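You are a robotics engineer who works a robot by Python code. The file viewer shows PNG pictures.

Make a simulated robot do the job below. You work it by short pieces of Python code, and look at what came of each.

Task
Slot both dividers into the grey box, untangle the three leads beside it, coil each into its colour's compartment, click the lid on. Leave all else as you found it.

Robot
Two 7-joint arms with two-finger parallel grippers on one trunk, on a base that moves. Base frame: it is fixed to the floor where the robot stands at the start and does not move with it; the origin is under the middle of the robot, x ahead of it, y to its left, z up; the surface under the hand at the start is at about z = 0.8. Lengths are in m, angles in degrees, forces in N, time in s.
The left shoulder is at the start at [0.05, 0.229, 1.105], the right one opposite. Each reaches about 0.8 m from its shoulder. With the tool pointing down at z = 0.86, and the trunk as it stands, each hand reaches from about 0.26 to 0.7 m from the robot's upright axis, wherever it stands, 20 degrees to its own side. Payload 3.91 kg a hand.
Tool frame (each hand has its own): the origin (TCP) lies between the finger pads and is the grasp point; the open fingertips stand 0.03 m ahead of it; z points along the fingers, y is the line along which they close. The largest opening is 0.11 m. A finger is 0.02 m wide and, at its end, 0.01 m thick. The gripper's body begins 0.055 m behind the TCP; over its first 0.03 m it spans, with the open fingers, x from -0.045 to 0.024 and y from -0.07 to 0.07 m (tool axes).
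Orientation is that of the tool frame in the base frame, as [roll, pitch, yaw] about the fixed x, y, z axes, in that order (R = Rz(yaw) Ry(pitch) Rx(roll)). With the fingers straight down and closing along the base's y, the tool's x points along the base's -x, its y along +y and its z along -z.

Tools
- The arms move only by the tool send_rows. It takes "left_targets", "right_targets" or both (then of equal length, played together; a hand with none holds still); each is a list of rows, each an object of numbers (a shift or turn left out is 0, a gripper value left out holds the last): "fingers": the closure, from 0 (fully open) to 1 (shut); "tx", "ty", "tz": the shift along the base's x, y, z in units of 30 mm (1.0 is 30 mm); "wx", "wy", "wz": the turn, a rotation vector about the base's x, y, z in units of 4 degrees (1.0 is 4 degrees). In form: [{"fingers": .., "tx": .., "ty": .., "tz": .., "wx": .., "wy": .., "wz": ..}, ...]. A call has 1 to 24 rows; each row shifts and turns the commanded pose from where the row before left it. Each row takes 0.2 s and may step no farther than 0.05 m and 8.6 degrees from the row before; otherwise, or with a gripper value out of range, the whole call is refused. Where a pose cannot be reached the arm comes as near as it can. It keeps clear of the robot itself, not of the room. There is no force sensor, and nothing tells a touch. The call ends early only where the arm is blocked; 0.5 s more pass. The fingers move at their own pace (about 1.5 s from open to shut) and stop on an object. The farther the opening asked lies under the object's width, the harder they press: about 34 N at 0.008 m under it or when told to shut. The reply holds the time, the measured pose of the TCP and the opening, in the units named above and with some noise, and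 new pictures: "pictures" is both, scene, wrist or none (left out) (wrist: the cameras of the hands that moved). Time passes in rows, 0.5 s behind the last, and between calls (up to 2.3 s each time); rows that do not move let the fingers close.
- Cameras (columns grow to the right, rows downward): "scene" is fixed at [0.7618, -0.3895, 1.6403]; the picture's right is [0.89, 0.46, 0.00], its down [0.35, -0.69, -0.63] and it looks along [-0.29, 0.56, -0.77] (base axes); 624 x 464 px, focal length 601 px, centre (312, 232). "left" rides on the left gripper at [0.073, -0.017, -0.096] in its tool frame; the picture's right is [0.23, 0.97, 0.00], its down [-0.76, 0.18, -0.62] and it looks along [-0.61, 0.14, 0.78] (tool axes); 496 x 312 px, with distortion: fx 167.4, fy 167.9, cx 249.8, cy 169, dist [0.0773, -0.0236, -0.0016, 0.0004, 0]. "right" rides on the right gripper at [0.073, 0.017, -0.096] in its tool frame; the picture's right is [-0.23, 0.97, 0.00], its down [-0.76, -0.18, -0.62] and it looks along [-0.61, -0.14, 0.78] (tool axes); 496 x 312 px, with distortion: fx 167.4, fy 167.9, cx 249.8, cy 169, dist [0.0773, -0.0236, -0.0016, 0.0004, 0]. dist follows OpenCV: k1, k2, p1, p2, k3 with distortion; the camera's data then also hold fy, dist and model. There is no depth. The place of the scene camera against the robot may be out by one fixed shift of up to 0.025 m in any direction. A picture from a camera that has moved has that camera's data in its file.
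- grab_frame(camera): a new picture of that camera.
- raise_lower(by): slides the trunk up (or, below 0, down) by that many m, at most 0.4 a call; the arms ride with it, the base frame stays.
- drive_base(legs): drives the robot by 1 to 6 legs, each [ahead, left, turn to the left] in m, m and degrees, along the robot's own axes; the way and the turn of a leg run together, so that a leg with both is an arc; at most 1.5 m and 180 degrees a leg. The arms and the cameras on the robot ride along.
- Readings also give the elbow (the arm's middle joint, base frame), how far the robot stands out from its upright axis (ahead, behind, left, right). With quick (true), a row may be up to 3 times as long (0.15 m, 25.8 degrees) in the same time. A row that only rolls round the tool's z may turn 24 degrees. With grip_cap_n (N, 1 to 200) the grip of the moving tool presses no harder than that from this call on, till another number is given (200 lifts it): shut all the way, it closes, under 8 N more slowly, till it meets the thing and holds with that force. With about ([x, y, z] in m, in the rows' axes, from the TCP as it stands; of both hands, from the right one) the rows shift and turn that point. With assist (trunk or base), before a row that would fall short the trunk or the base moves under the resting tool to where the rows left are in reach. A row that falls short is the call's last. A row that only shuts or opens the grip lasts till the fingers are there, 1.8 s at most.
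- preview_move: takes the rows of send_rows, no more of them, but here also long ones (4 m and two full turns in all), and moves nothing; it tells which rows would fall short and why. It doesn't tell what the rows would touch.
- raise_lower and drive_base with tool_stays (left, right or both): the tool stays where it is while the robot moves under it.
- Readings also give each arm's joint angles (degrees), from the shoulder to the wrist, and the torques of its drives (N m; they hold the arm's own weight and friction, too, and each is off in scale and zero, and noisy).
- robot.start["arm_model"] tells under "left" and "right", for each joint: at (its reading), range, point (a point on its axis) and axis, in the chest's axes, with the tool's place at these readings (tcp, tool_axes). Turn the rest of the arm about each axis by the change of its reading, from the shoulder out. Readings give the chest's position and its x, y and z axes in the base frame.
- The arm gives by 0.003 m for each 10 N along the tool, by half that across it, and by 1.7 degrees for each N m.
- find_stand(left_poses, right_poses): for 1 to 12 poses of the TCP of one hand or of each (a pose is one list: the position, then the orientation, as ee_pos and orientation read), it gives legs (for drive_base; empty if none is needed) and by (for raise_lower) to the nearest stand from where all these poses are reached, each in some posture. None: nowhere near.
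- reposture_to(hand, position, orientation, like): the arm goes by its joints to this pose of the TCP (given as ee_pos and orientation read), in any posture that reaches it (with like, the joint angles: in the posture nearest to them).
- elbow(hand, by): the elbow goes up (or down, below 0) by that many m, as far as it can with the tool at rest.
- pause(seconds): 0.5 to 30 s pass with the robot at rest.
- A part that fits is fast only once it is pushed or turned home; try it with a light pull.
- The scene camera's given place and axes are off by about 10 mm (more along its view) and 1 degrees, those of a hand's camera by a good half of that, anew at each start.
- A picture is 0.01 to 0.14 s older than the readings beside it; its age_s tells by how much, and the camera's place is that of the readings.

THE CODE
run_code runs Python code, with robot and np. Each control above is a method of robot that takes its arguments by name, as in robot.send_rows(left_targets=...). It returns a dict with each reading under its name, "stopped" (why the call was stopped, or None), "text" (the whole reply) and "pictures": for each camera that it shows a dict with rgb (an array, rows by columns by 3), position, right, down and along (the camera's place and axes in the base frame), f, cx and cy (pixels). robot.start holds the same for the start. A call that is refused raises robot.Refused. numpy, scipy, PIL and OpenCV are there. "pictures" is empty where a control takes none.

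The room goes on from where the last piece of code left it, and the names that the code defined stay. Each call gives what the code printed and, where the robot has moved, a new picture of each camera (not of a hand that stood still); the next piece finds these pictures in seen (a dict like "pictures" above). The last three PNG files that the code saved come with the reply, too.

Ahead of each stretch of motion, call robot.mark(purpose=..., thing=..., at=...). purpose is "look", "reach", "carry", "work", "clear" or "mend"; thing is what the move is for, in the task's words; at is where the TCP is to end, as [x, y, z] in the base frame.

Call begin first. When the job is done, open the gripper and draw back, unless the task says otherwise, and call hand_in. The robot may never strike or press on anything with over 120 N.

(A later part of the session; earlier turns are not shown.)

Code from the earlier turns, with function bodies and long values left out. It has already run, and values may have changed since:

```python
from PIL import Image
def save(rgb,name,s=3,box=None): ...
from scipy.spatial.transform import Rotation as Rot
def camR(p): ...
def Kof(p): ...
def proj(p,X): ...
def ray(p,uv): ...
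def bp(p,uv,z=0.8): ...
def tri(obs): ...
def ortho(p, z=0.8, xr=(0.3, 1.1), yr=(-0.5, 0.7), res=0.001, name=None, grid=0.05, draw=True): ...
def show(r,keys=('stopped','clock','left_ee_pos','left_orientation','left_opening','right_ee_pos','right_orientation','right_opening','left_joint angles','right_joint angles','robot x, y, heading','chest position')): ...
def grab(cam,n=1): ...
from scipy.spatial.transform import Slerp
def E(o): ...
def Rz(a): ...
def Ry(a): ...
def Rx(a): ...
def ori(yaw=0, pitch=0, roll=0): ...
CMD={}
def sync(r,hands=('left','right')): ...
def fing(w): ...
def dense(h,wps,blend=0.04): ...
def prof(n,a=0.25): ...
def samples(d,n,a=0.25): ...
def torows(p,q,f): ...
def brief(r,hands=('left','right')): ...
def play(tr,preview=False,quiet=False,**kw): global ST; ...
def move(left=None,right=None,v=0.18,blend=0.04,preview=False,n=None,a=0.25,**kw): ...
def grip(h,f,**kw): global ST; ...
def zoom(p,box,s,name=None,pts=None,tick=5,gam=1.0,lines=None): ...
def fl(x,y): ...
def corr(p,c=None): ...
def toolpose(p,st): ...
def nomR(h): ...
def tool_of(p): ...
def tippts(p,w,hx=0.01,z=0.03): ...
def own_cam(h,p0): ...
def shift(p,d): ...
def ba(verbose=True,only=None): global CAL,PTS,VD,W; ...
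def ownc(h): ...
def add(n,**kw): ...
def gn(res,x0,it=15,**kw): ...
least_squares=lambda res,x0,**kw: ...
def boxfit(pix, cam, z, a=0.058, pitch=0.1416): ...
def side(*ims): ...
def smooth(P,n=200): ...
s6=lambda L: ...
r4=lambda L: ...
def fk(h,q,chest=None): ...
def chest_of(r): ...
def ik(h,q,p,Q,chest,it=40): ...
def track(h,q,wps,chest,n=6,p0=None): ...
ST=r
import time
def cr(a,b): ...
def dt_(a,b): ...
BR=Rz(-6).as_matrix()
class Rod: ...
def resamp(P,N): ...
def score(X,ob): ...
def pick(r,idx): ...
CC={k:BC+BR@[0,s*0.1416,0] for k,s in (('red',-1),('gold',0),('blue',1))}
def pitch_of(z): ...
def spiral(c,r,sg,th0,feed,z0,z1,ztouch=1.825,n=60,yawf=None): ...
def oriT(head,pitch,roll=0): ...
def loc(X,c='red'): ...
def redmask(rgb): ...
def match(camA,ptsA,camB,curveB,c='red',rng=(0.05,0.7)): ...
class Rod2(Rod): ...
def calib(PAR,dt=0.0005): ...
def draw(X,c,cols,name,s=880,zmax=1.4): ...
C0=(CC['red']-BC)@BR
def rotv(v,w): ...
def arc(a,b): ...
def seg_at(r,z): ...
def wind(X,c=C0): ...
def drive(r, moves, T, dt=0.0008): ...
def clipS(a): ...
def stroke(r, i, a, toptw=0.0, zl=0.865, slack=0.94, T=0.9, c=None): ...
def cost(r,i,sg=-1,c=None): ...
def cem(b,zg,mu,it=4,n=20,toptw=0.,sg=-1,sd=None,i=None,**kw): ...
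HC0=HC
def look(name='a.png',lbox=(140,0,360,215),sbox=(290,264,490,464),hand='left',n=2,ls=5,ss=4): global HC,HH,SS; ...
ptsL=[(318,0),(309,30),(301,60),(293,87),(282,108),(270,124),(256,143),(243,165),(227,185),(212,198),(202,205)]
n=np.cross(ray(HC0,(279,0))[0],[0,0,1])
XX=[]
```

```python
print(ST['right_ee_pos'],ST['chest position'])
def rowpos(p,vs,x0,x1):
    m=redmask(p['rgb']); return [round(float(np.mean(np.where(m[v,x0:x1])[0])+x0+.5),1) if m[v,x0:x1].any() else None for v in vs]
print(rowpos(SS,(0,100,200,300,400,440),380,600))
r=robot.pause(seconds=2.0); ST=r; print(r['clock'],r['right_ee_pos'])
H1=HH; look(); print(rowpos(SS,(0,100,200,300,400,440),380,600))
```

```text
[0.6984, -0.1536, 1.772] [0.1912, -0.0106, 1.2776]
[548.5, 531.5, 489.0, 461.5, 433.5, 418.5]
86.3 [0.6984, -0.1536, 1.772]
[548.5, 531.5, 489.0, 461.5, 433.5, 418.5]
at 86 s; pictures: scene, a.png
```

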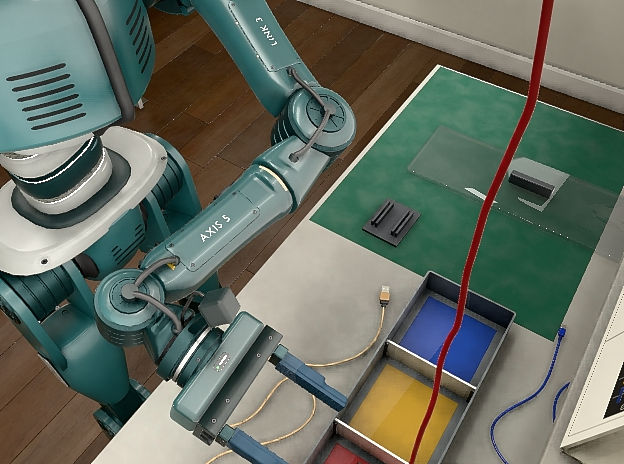

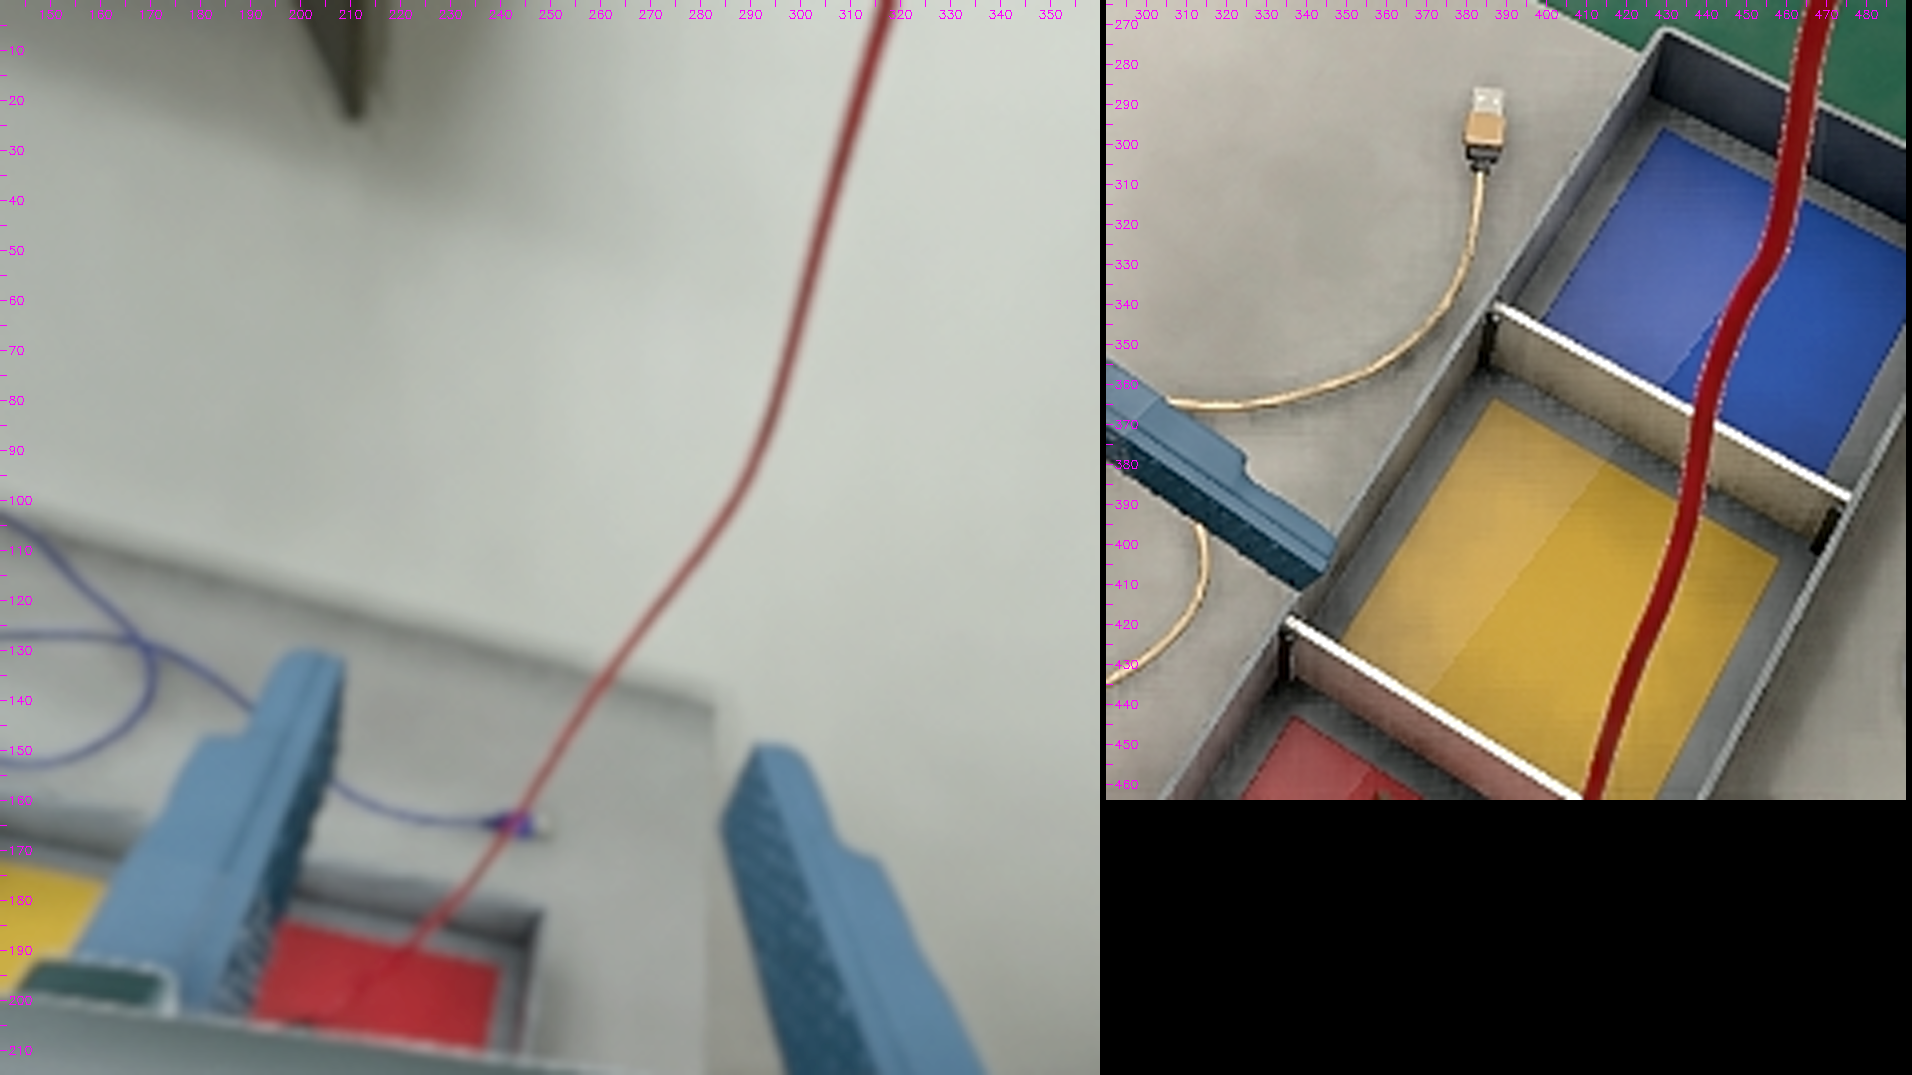

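```python
def atx(cam,uv,x):
    d=ray(cam,uv)[0]; return cam['position']+d*(x-cam['position'][0])/d[0]
for uv,x in (((318,0),0.766),((293,87),0.772),((282,108),0.768),((270,124),0.763)): X=atx(HC,uv,x); print(X.round(3),proj(W['S'],X)[0].round())
G=atx(HC,(284,105),0.769); Qg=oriT(-6,74); tg=G-Qg.apply([0,0,0.010]); print(G,tg)
HC1=HC
robot.mark(purpose='reach',thing='red lead',at=list(tg))
move(left=[(tg,Qg,fing(0.045))],v=0.12)
look(lbox=(170,0,340,215))
```

```text
[ 0.766 -0.246  1.152] [405. 492.]
[ 0.772 -0.258  1.084] [397. 536.]
[ 0.768 -0.255  1.058] [390. 537.]
[ 0.763 -0.247  1.035] [386. 532.]
[ 0.769      -0.25649093  1.06233882] [ 0.75944004 -0.25548614  1.06509519]
t 88.5 stopped None
left [0.759, -0.2554, 1.0656] [-179.4, -73.8, -6.8] open 0.0447 err mm [-0.4  0.1  0.5] deg [ 0.2  0.2 -0.2]
   J [65.6, -21.9, -89.4, 50.0, -8.9, -71.9, -88.0] T [13.72, -3.62, 4.13, 2.17, -0.97, -0.15, 0.0] elb [0.505, 0.0541, 1.1578]
at 89 s; pictures: scene, left, a.png
```

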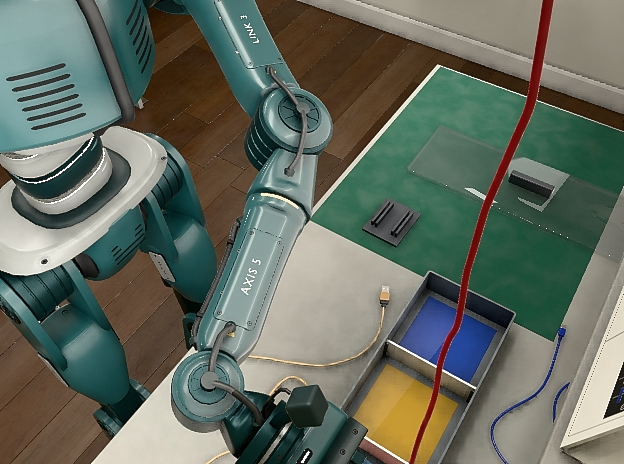

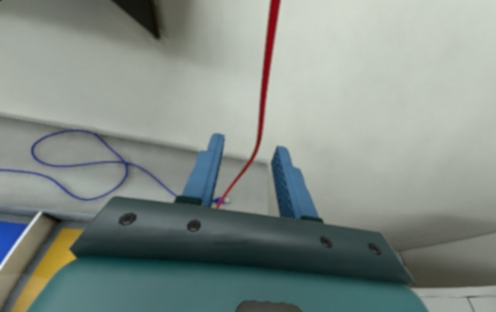

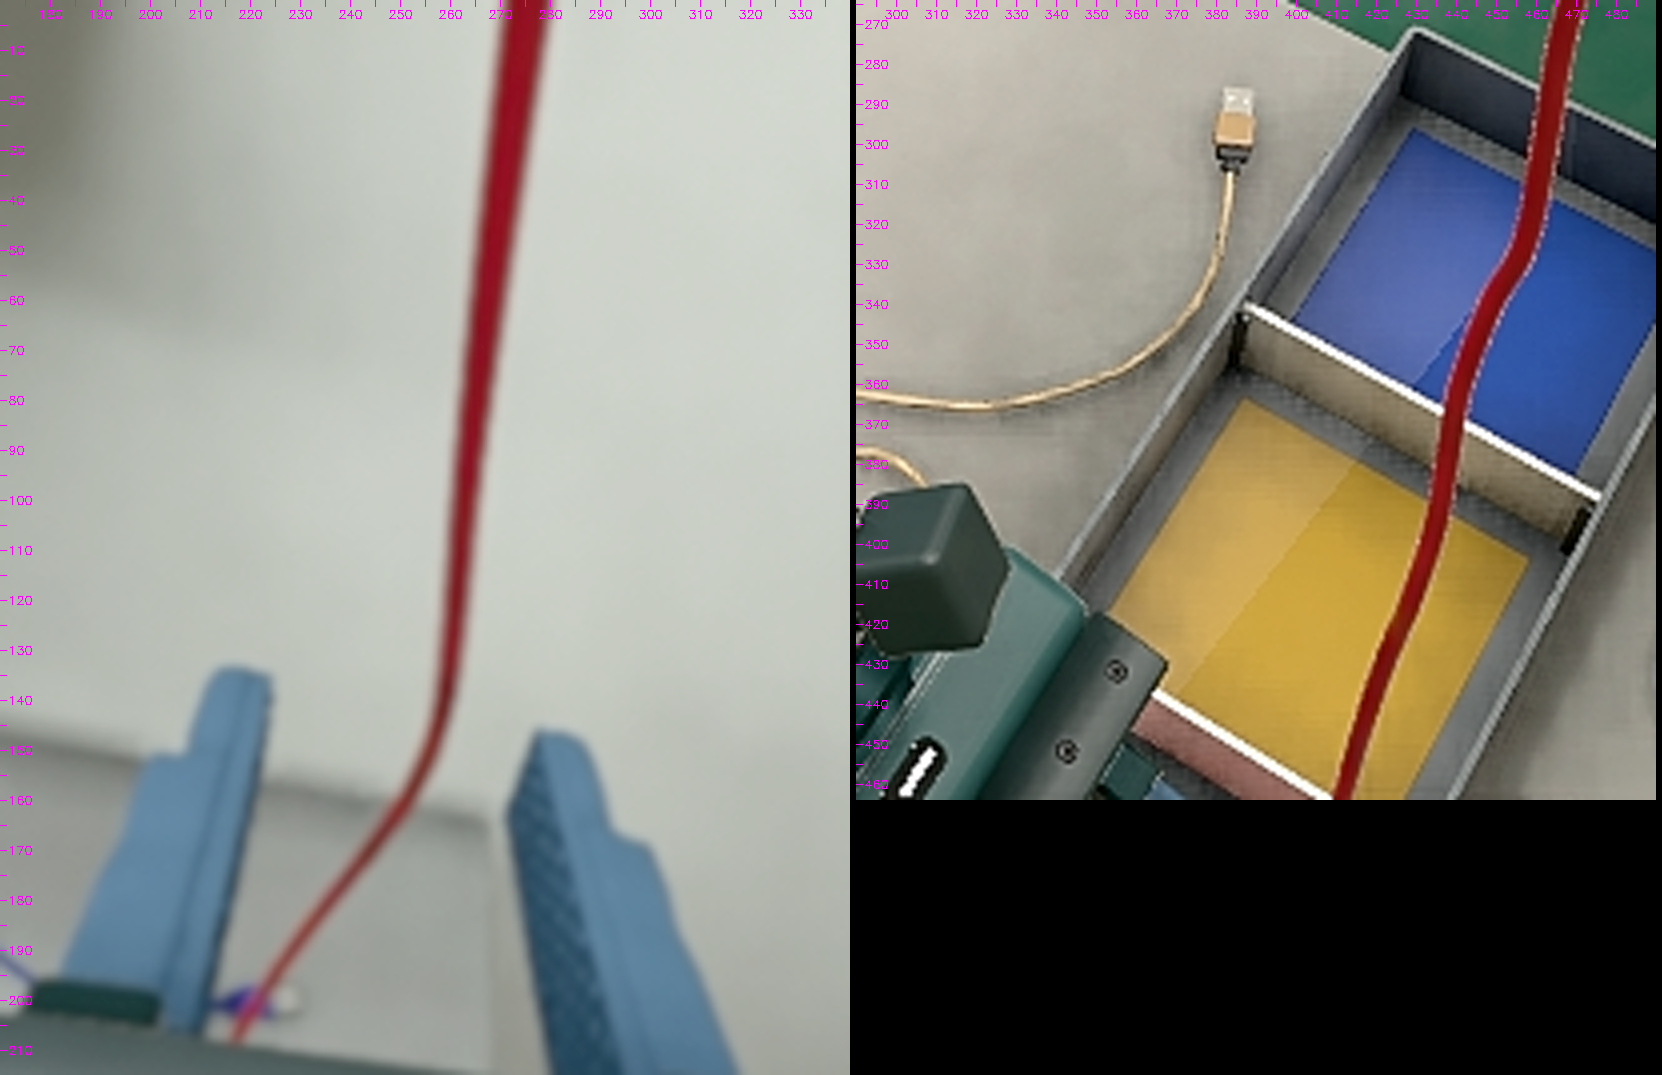

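```python
t,q=tool_of(HH)
X,e=tri([(HC1,(290,95)),(HC,(255,152))]); print(X,e,q.inv().apply(X-t))
def width(p,v,u0,u1):
    a=p['rgb'][v,u0:u1].astype(float); g=a[:,1]; bg=(g[:3].mean()+g[-3:].mean())/2; w=np.clip((bg-g)/(bg-20),0,1); return w.sum(),(w*np.arange(u0,u1)).sum()/w.sum()+.5
for v in (2,40,80,110,130):
    w,u=width(HH,v,248,290 if v<125 else 272); d=ray(HC,(u,v))[0]; dep=0.0036*167.4/w; X=HC['position']+d*dep/(d@HC['along']); print(v,round(w,1),X.round(3),q.inv().apply(X-t).round(3),proj(W['S'],X)[0].round())
```

```text
[ 0.76885827 -0.25727273  1.07642557] [0.0008, 0.0008] [0.01356652 0.00184209 0.00614604]
2 9.8 [ 0.773 -0.245  1.152] [ 0.086 -0.011 -0.012] [414. 497.]
40 8.4 [ 0.774 -0.247  1.141] [ 0.076 -0.009 -0.008] [413. 504.]
80 6.8 [ 0.778 -0.251  1.123] [ 0.061 -0.006  0.001] [413. 517.]
110 5.3 [ 0.786 -0.257  1.1  ] [ 0.041 -0.001  0.016] [416. 538.]
130 4.7 [ 0.787 -0.261  1.082] [0.024 0.003 0.022] [413. 548.]
at 89 s; pictures: none, as the robot has not moved
```

```python
grip('left',1.0)
look(lbox=(170,0,340,215))
def mk(P,models,N=42):
    a=np.array(models); X=resamp(np.array(P,float),N); r=Rod2(X,a[:,0],a[:,1],plug=0.3,GJ=0.7); r.Op=r.darb()[0]; return r
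P=np.array([(0.01,0.024,1.80),(0.03,-0.01,1.5),(0.056,-0.052,1.25),(0.066,-0.069,1.076),(0.05,-0.045,1.0),(0.025,-0.012,0.91),(0.002,0.02,0.85),(-0.016,0.044,0.805)])+C0
b3=mk(P,[(1.5e-3,0.02),(2.6e-3,0.015),(2.6e-3,0.03)]); print(b3.h*42,seg_at(b3,1.06))
t0=time.time(); B1=cem(b3,1.06,np.array([-0.031,-0.04,0.03,0.0,0.09,-0.3,-1.2]),it=5,n=20,toptw=-0.4,sd=np.array([.02,.02,.025,.025,.25,.25,.3])); print(time.time()-t0)
draw(B1[2].x,CC['red'],3,'b.png')
```

```text
t 89.5 stopped None
left [0.7591, -0.2551, 1.0656] [-179.3, -73.8, -6.8] open 0.0023 err mm [-0.3  0.4  0.5] deg [ 0.2  0.2 -0.1]
   J [65.6, -21.9, -89.4, 50.0, -8.9, -71.9, -88.0] T [13.65, -4.05, 4.11, 1.95, -0.95, -0.07, -0.01] elb [0.5041, 0.0518, 1.1625]
1.0406813749783657 [30 30 30]
1.06 i [30 30 30] cost [0.7 1.4 0.8] a [-0.017, -0.05, 0.03, 0.027, 0.334, -0.017, -0.996]
38.76497030258179
at 90 s; pictures: scene, left, a.png, b.png
```

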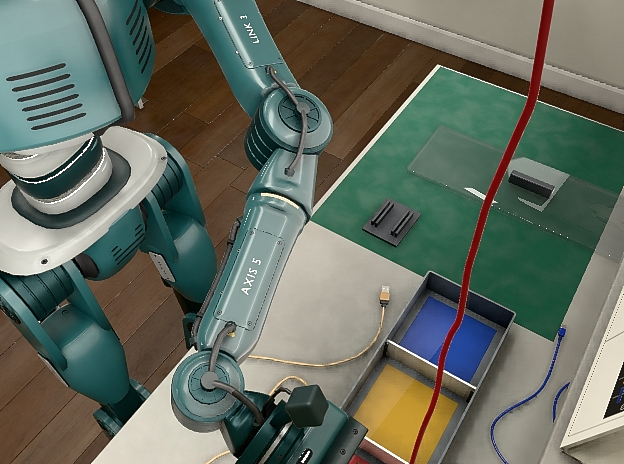

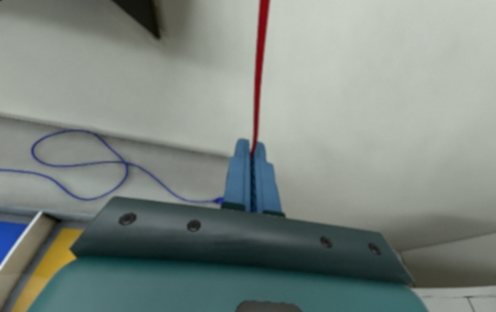

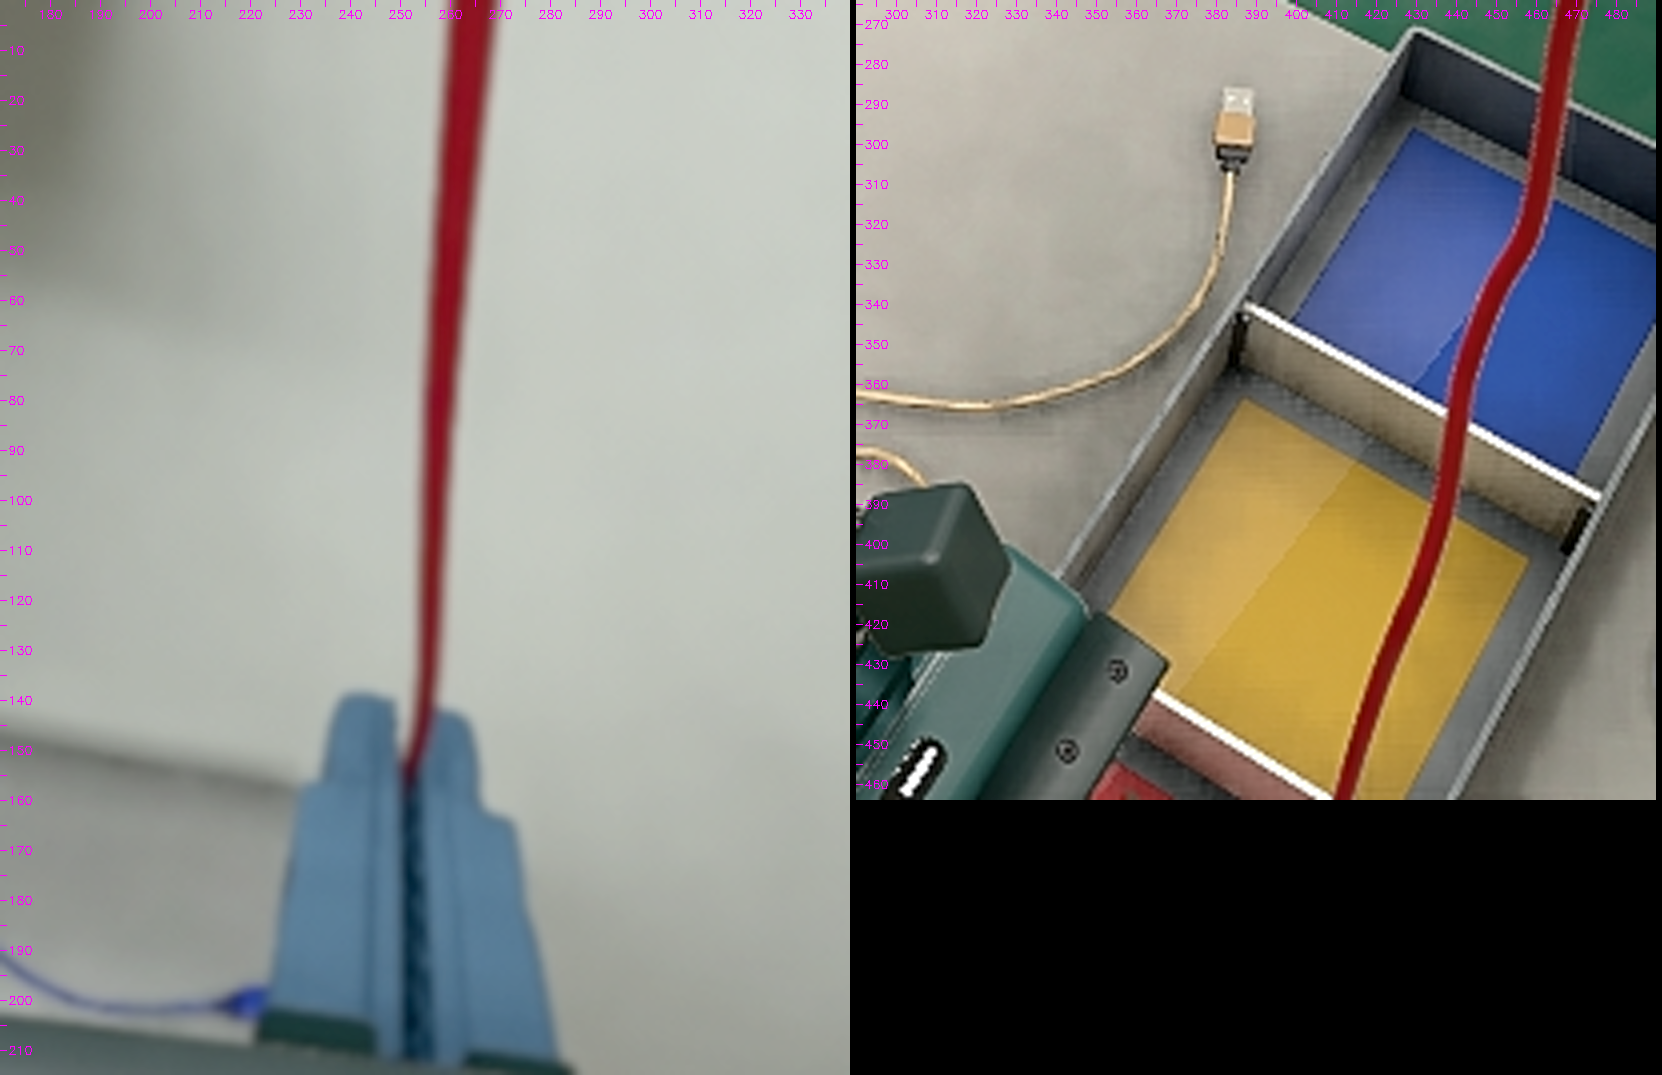

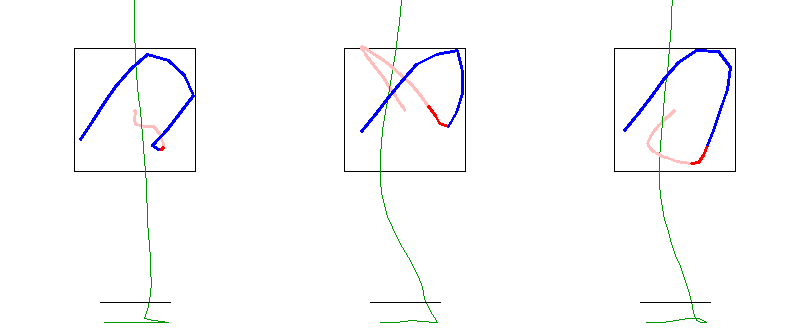

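```python
def W_(u,v,z,c='red'): return CC[c]+BR@[u,v,z]
def plan_stroke(hf,ht,gz,end,Qe,mid,top_end,Qt,n=22,c='red'):
    p0,Q0,f=CMD[hf]; g0=p0+Q0.apply([0,0,gz]); g1=W_(*end,c); u=prof(n,0.3)
    Q=Slerp([0,1],Rot.concatenate([Q0,Qe]))(np.clip(u,0,1)); G=g0+u[:,None]*(g1-g0)+(4*u*(1-u))[:,None]*(BR@[*mid,0])
    p1,Q1,f1=CMD[ht]; QT=Slerp([0,1],Rot.concatenate([Q1,Qt]))(np.clip(u,0,1)); tip=[0,0,0.0275]; a=p1+Q1.apply(tip); b=W_(*top_end,c)
    return {hf:(G-Q.apply([0,0,gz]),Q,np.full(n+1,f)),ht:(a+u[:,None]*(b-a)-QT.apply(tip),QT,np.full(n+1,f1))}
def part(tr,a,b): return {h:(t[0][a:b+1],t[1][a:b+1],t[2][a:b+1]) for h,t in tr.items()}
TRJ=plan_stroke('left','right',0.012,(-0.022,-0.04,0.87),oriT(-72,60),(0.03,0.025),(-0.005,-0.01,1.585),ori(-30,85),n=24)
play(TRJ,preview=True)
robot.mark(purpose='work',thing='red lead: coil',at=list(TRJ['left'][0][-1]))
play(part(TRJ,0,14))
look(lbox=(120,40,380,225),ls=4)
```

```text
24 rows: every row is in reach
t 93.2 stopped None
left [0.7407, -0.2055, 0.9485] [-175.0, -65.3, -51.7] open 0.0023 err mm [-0.6 -0.9  0.4] deg [-0.  -0.2 -0.3]
   J [63.1, 4.5, -99.7, 69.0, -6.1, -28.6, -96.6] T [14.95, -2.66, 5.64, 1.59, -0.37, 0.01, -0.03] elb [0.5387, 0.1893, 1.1377]
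right [0.6864, -0.1675, 1.6608] [13.4, 82.4, -7.4] open 0.0083 err mm [-1.   0.5  4. ] deg [ 0.1  0.1 -0.2]
   J [146.7, 19.5, -96.7, 83.0, -132.7, 82.0, -105.4] T [9.16, -0.67, 5.17, -7.57, -1.46, -0.2, 0.0] elb [0.3744, -0.3423, 1.528]
at 94 s; pictures: scene, right, left, a.png
```

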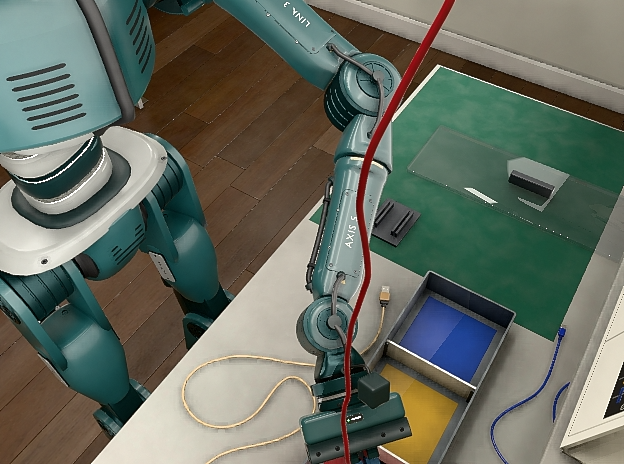

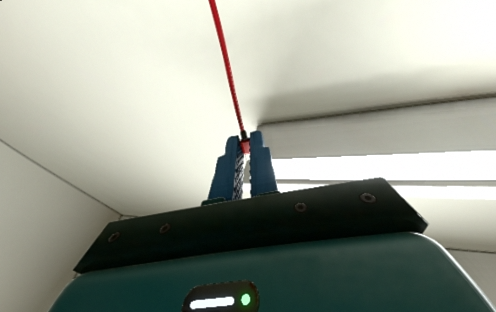

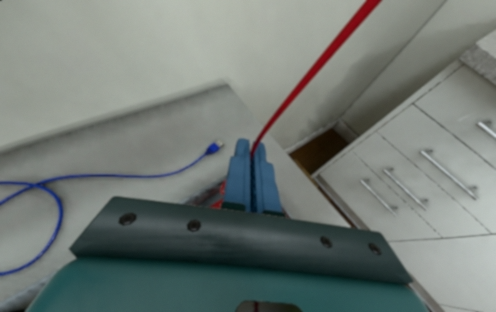

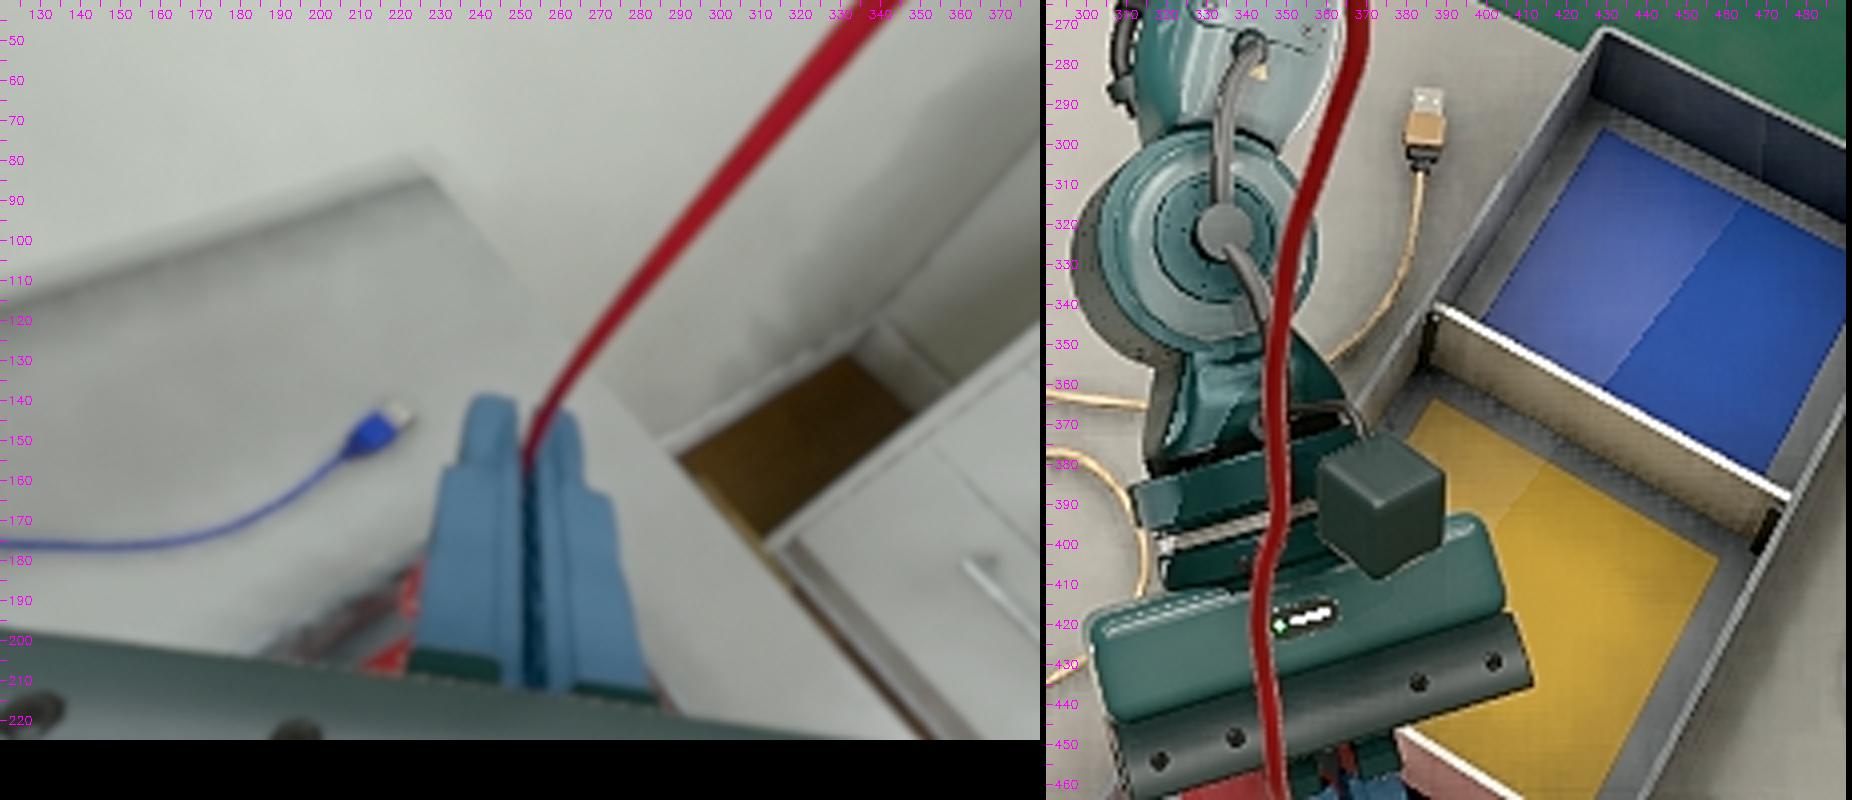

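```python
play(part(TRJ,14,24))
look(lbox=(120,40,380,225),ls=4)
```

```text
t 96.0 stopped None
left [0.6827, -0.2089, 0.8764] [179.9, -60.0, -72.0] open 0.0023 err mm [ 0.1 -0.5  0.4] deg [-0.   0.  -0.1]
   J [61.9, 3.9, -108.4, 60.4, -7.6, 0.3, -99.7] T [14.52, -1.5, 5.3, 1.43, -0.03, 0.05, 0.01] elb [0.5353, 0.1872, 1.1294]
right [0.682, -0.1769, 1.5898] [-180.0, 85.1, 150.1] open 0.0083 err mm [-0.2 -0.4  2.4] deg [-0.  -0.1  0.1]
   J [144.9, 17.7, -97.9, 85.9, -124.5, 95.7, -102.5] T [8.74, 0.37, 5.05, -7.47, -1.49, -0.29, 0.06] elb [0.3869, -0.3369, 1.525]
at 96 s; pictures: scene, right, left, a.png
```

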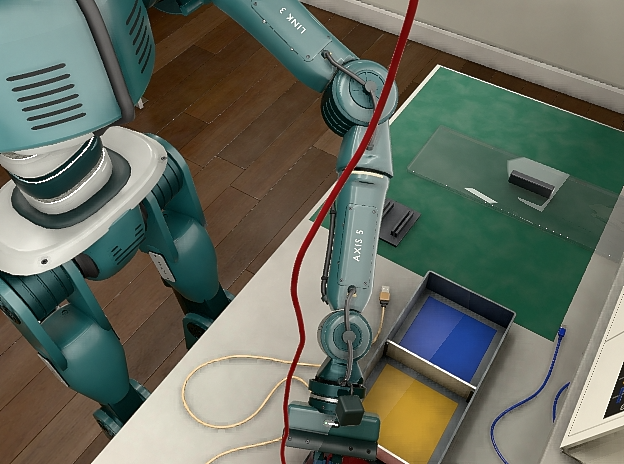

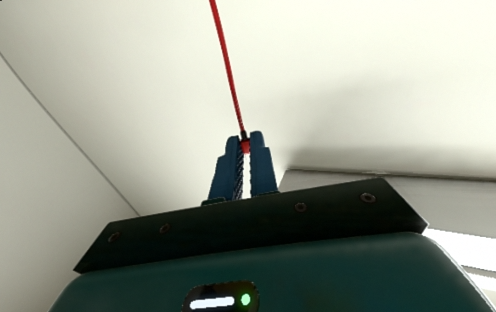

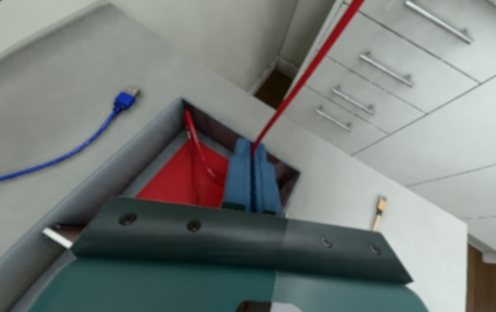

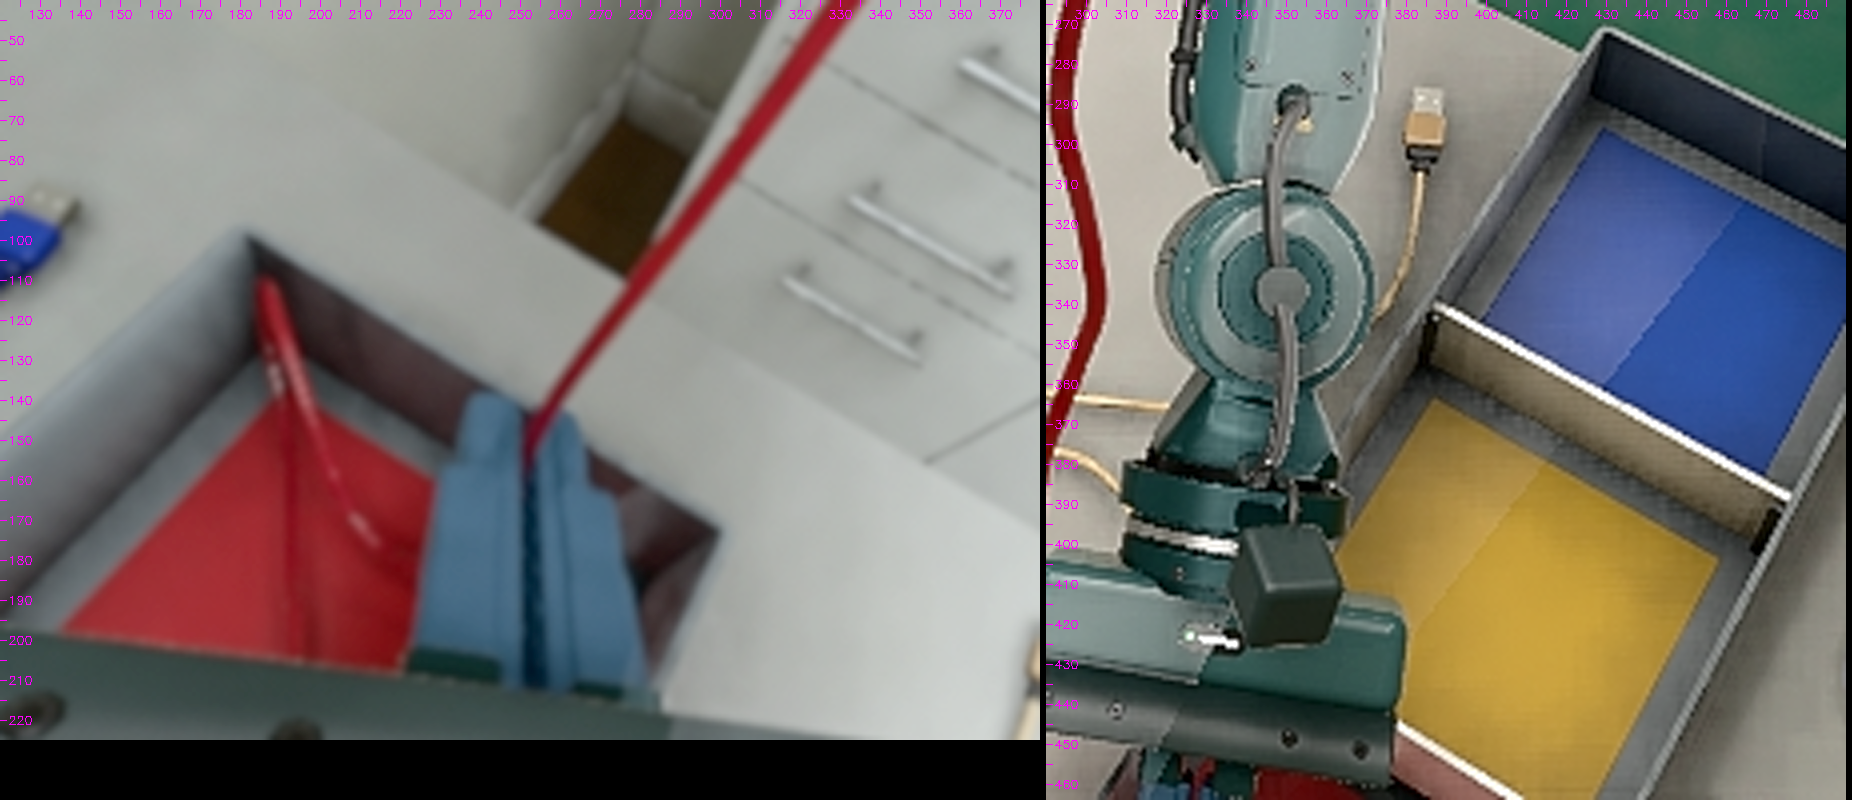

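```python
HC2=HC
robot.mark(purpose='reach',thing='red lead',at=[0.655,-0.13,0.96])
move(left=[(None,None,fing(0.03))],n=2,quiet=True)
move(left=[([0.672,-0.175,0.90],None,fing(0.07)),([0.655,-0.13,0.96],oriT(-62,48),fing(0.1))],v=0.12,blend=0.02)
look(lbox=(120,0,400,225),ls=4)
```

```text
t 104.4 stopped None
left [0.655, -0.1285, 0.9598] [179.9, -48.0, -62.3] open 0.0998 err mm [ 0.   1.5 -0.2] deg [-0.   0.1 -0.4]
   J [91.0, 12.6, -128.3, 96.8, 15.5, -22.3, -90.7] T [14.45, 0.56, 5.85, -0.08, -0.41, -0.08, -0.01] elb [0.5751, 0.2346, 1.2704]
at 106 s; pictures: scene, left, a.png
```

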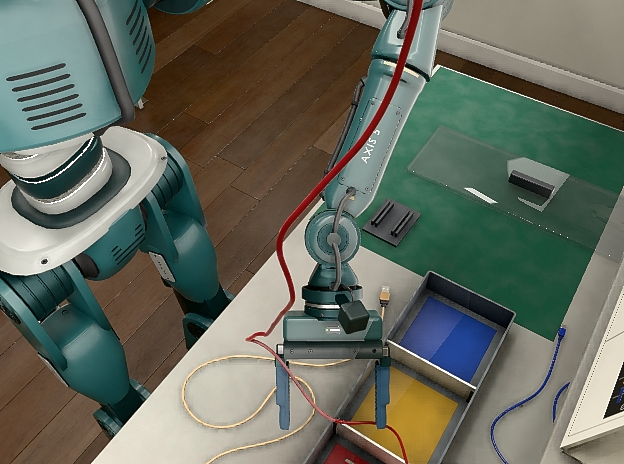

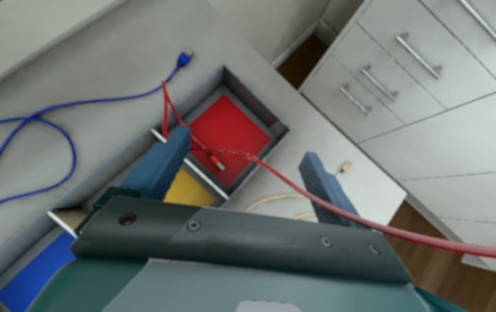

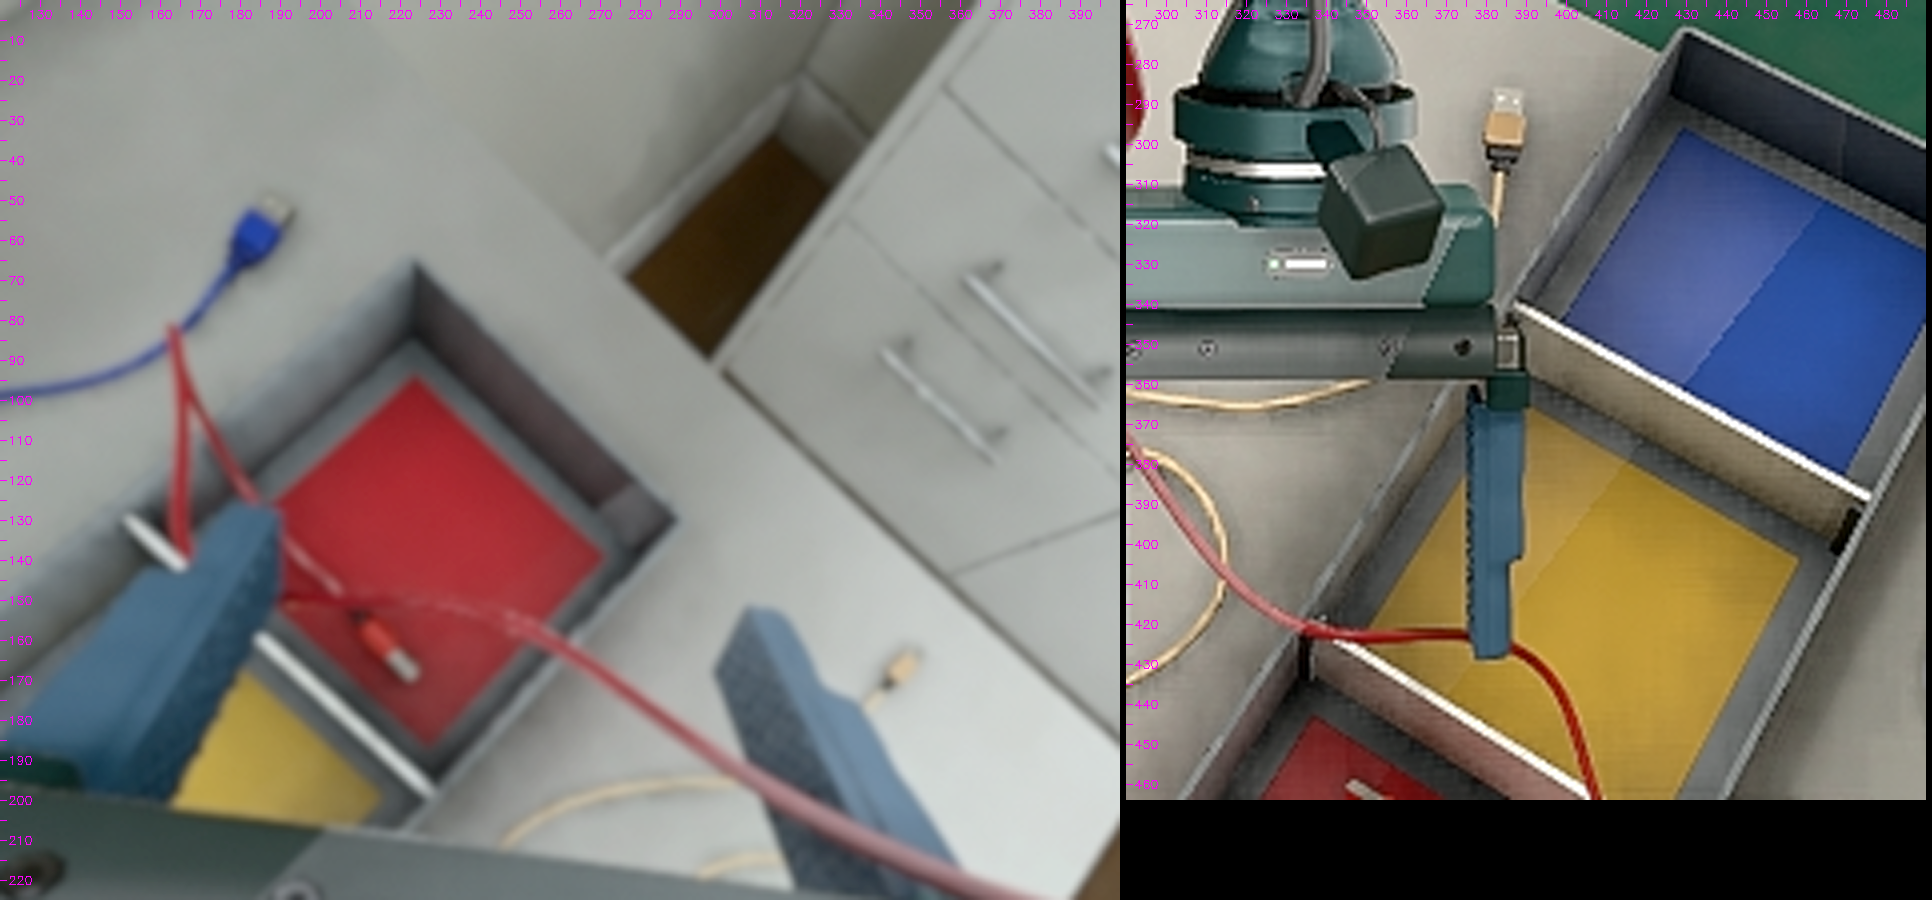

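```python
SS=grab('scene',3);HH=grab('left',4);HC=corr(HH)
zoom(SS,(220,0,460,464),4,'a.png',gam=.85);zoom(HH,(120,50,496,290),5,'b.png',gam=.75);
```

```text
at 106 s; pictures: a.png, b.png
```

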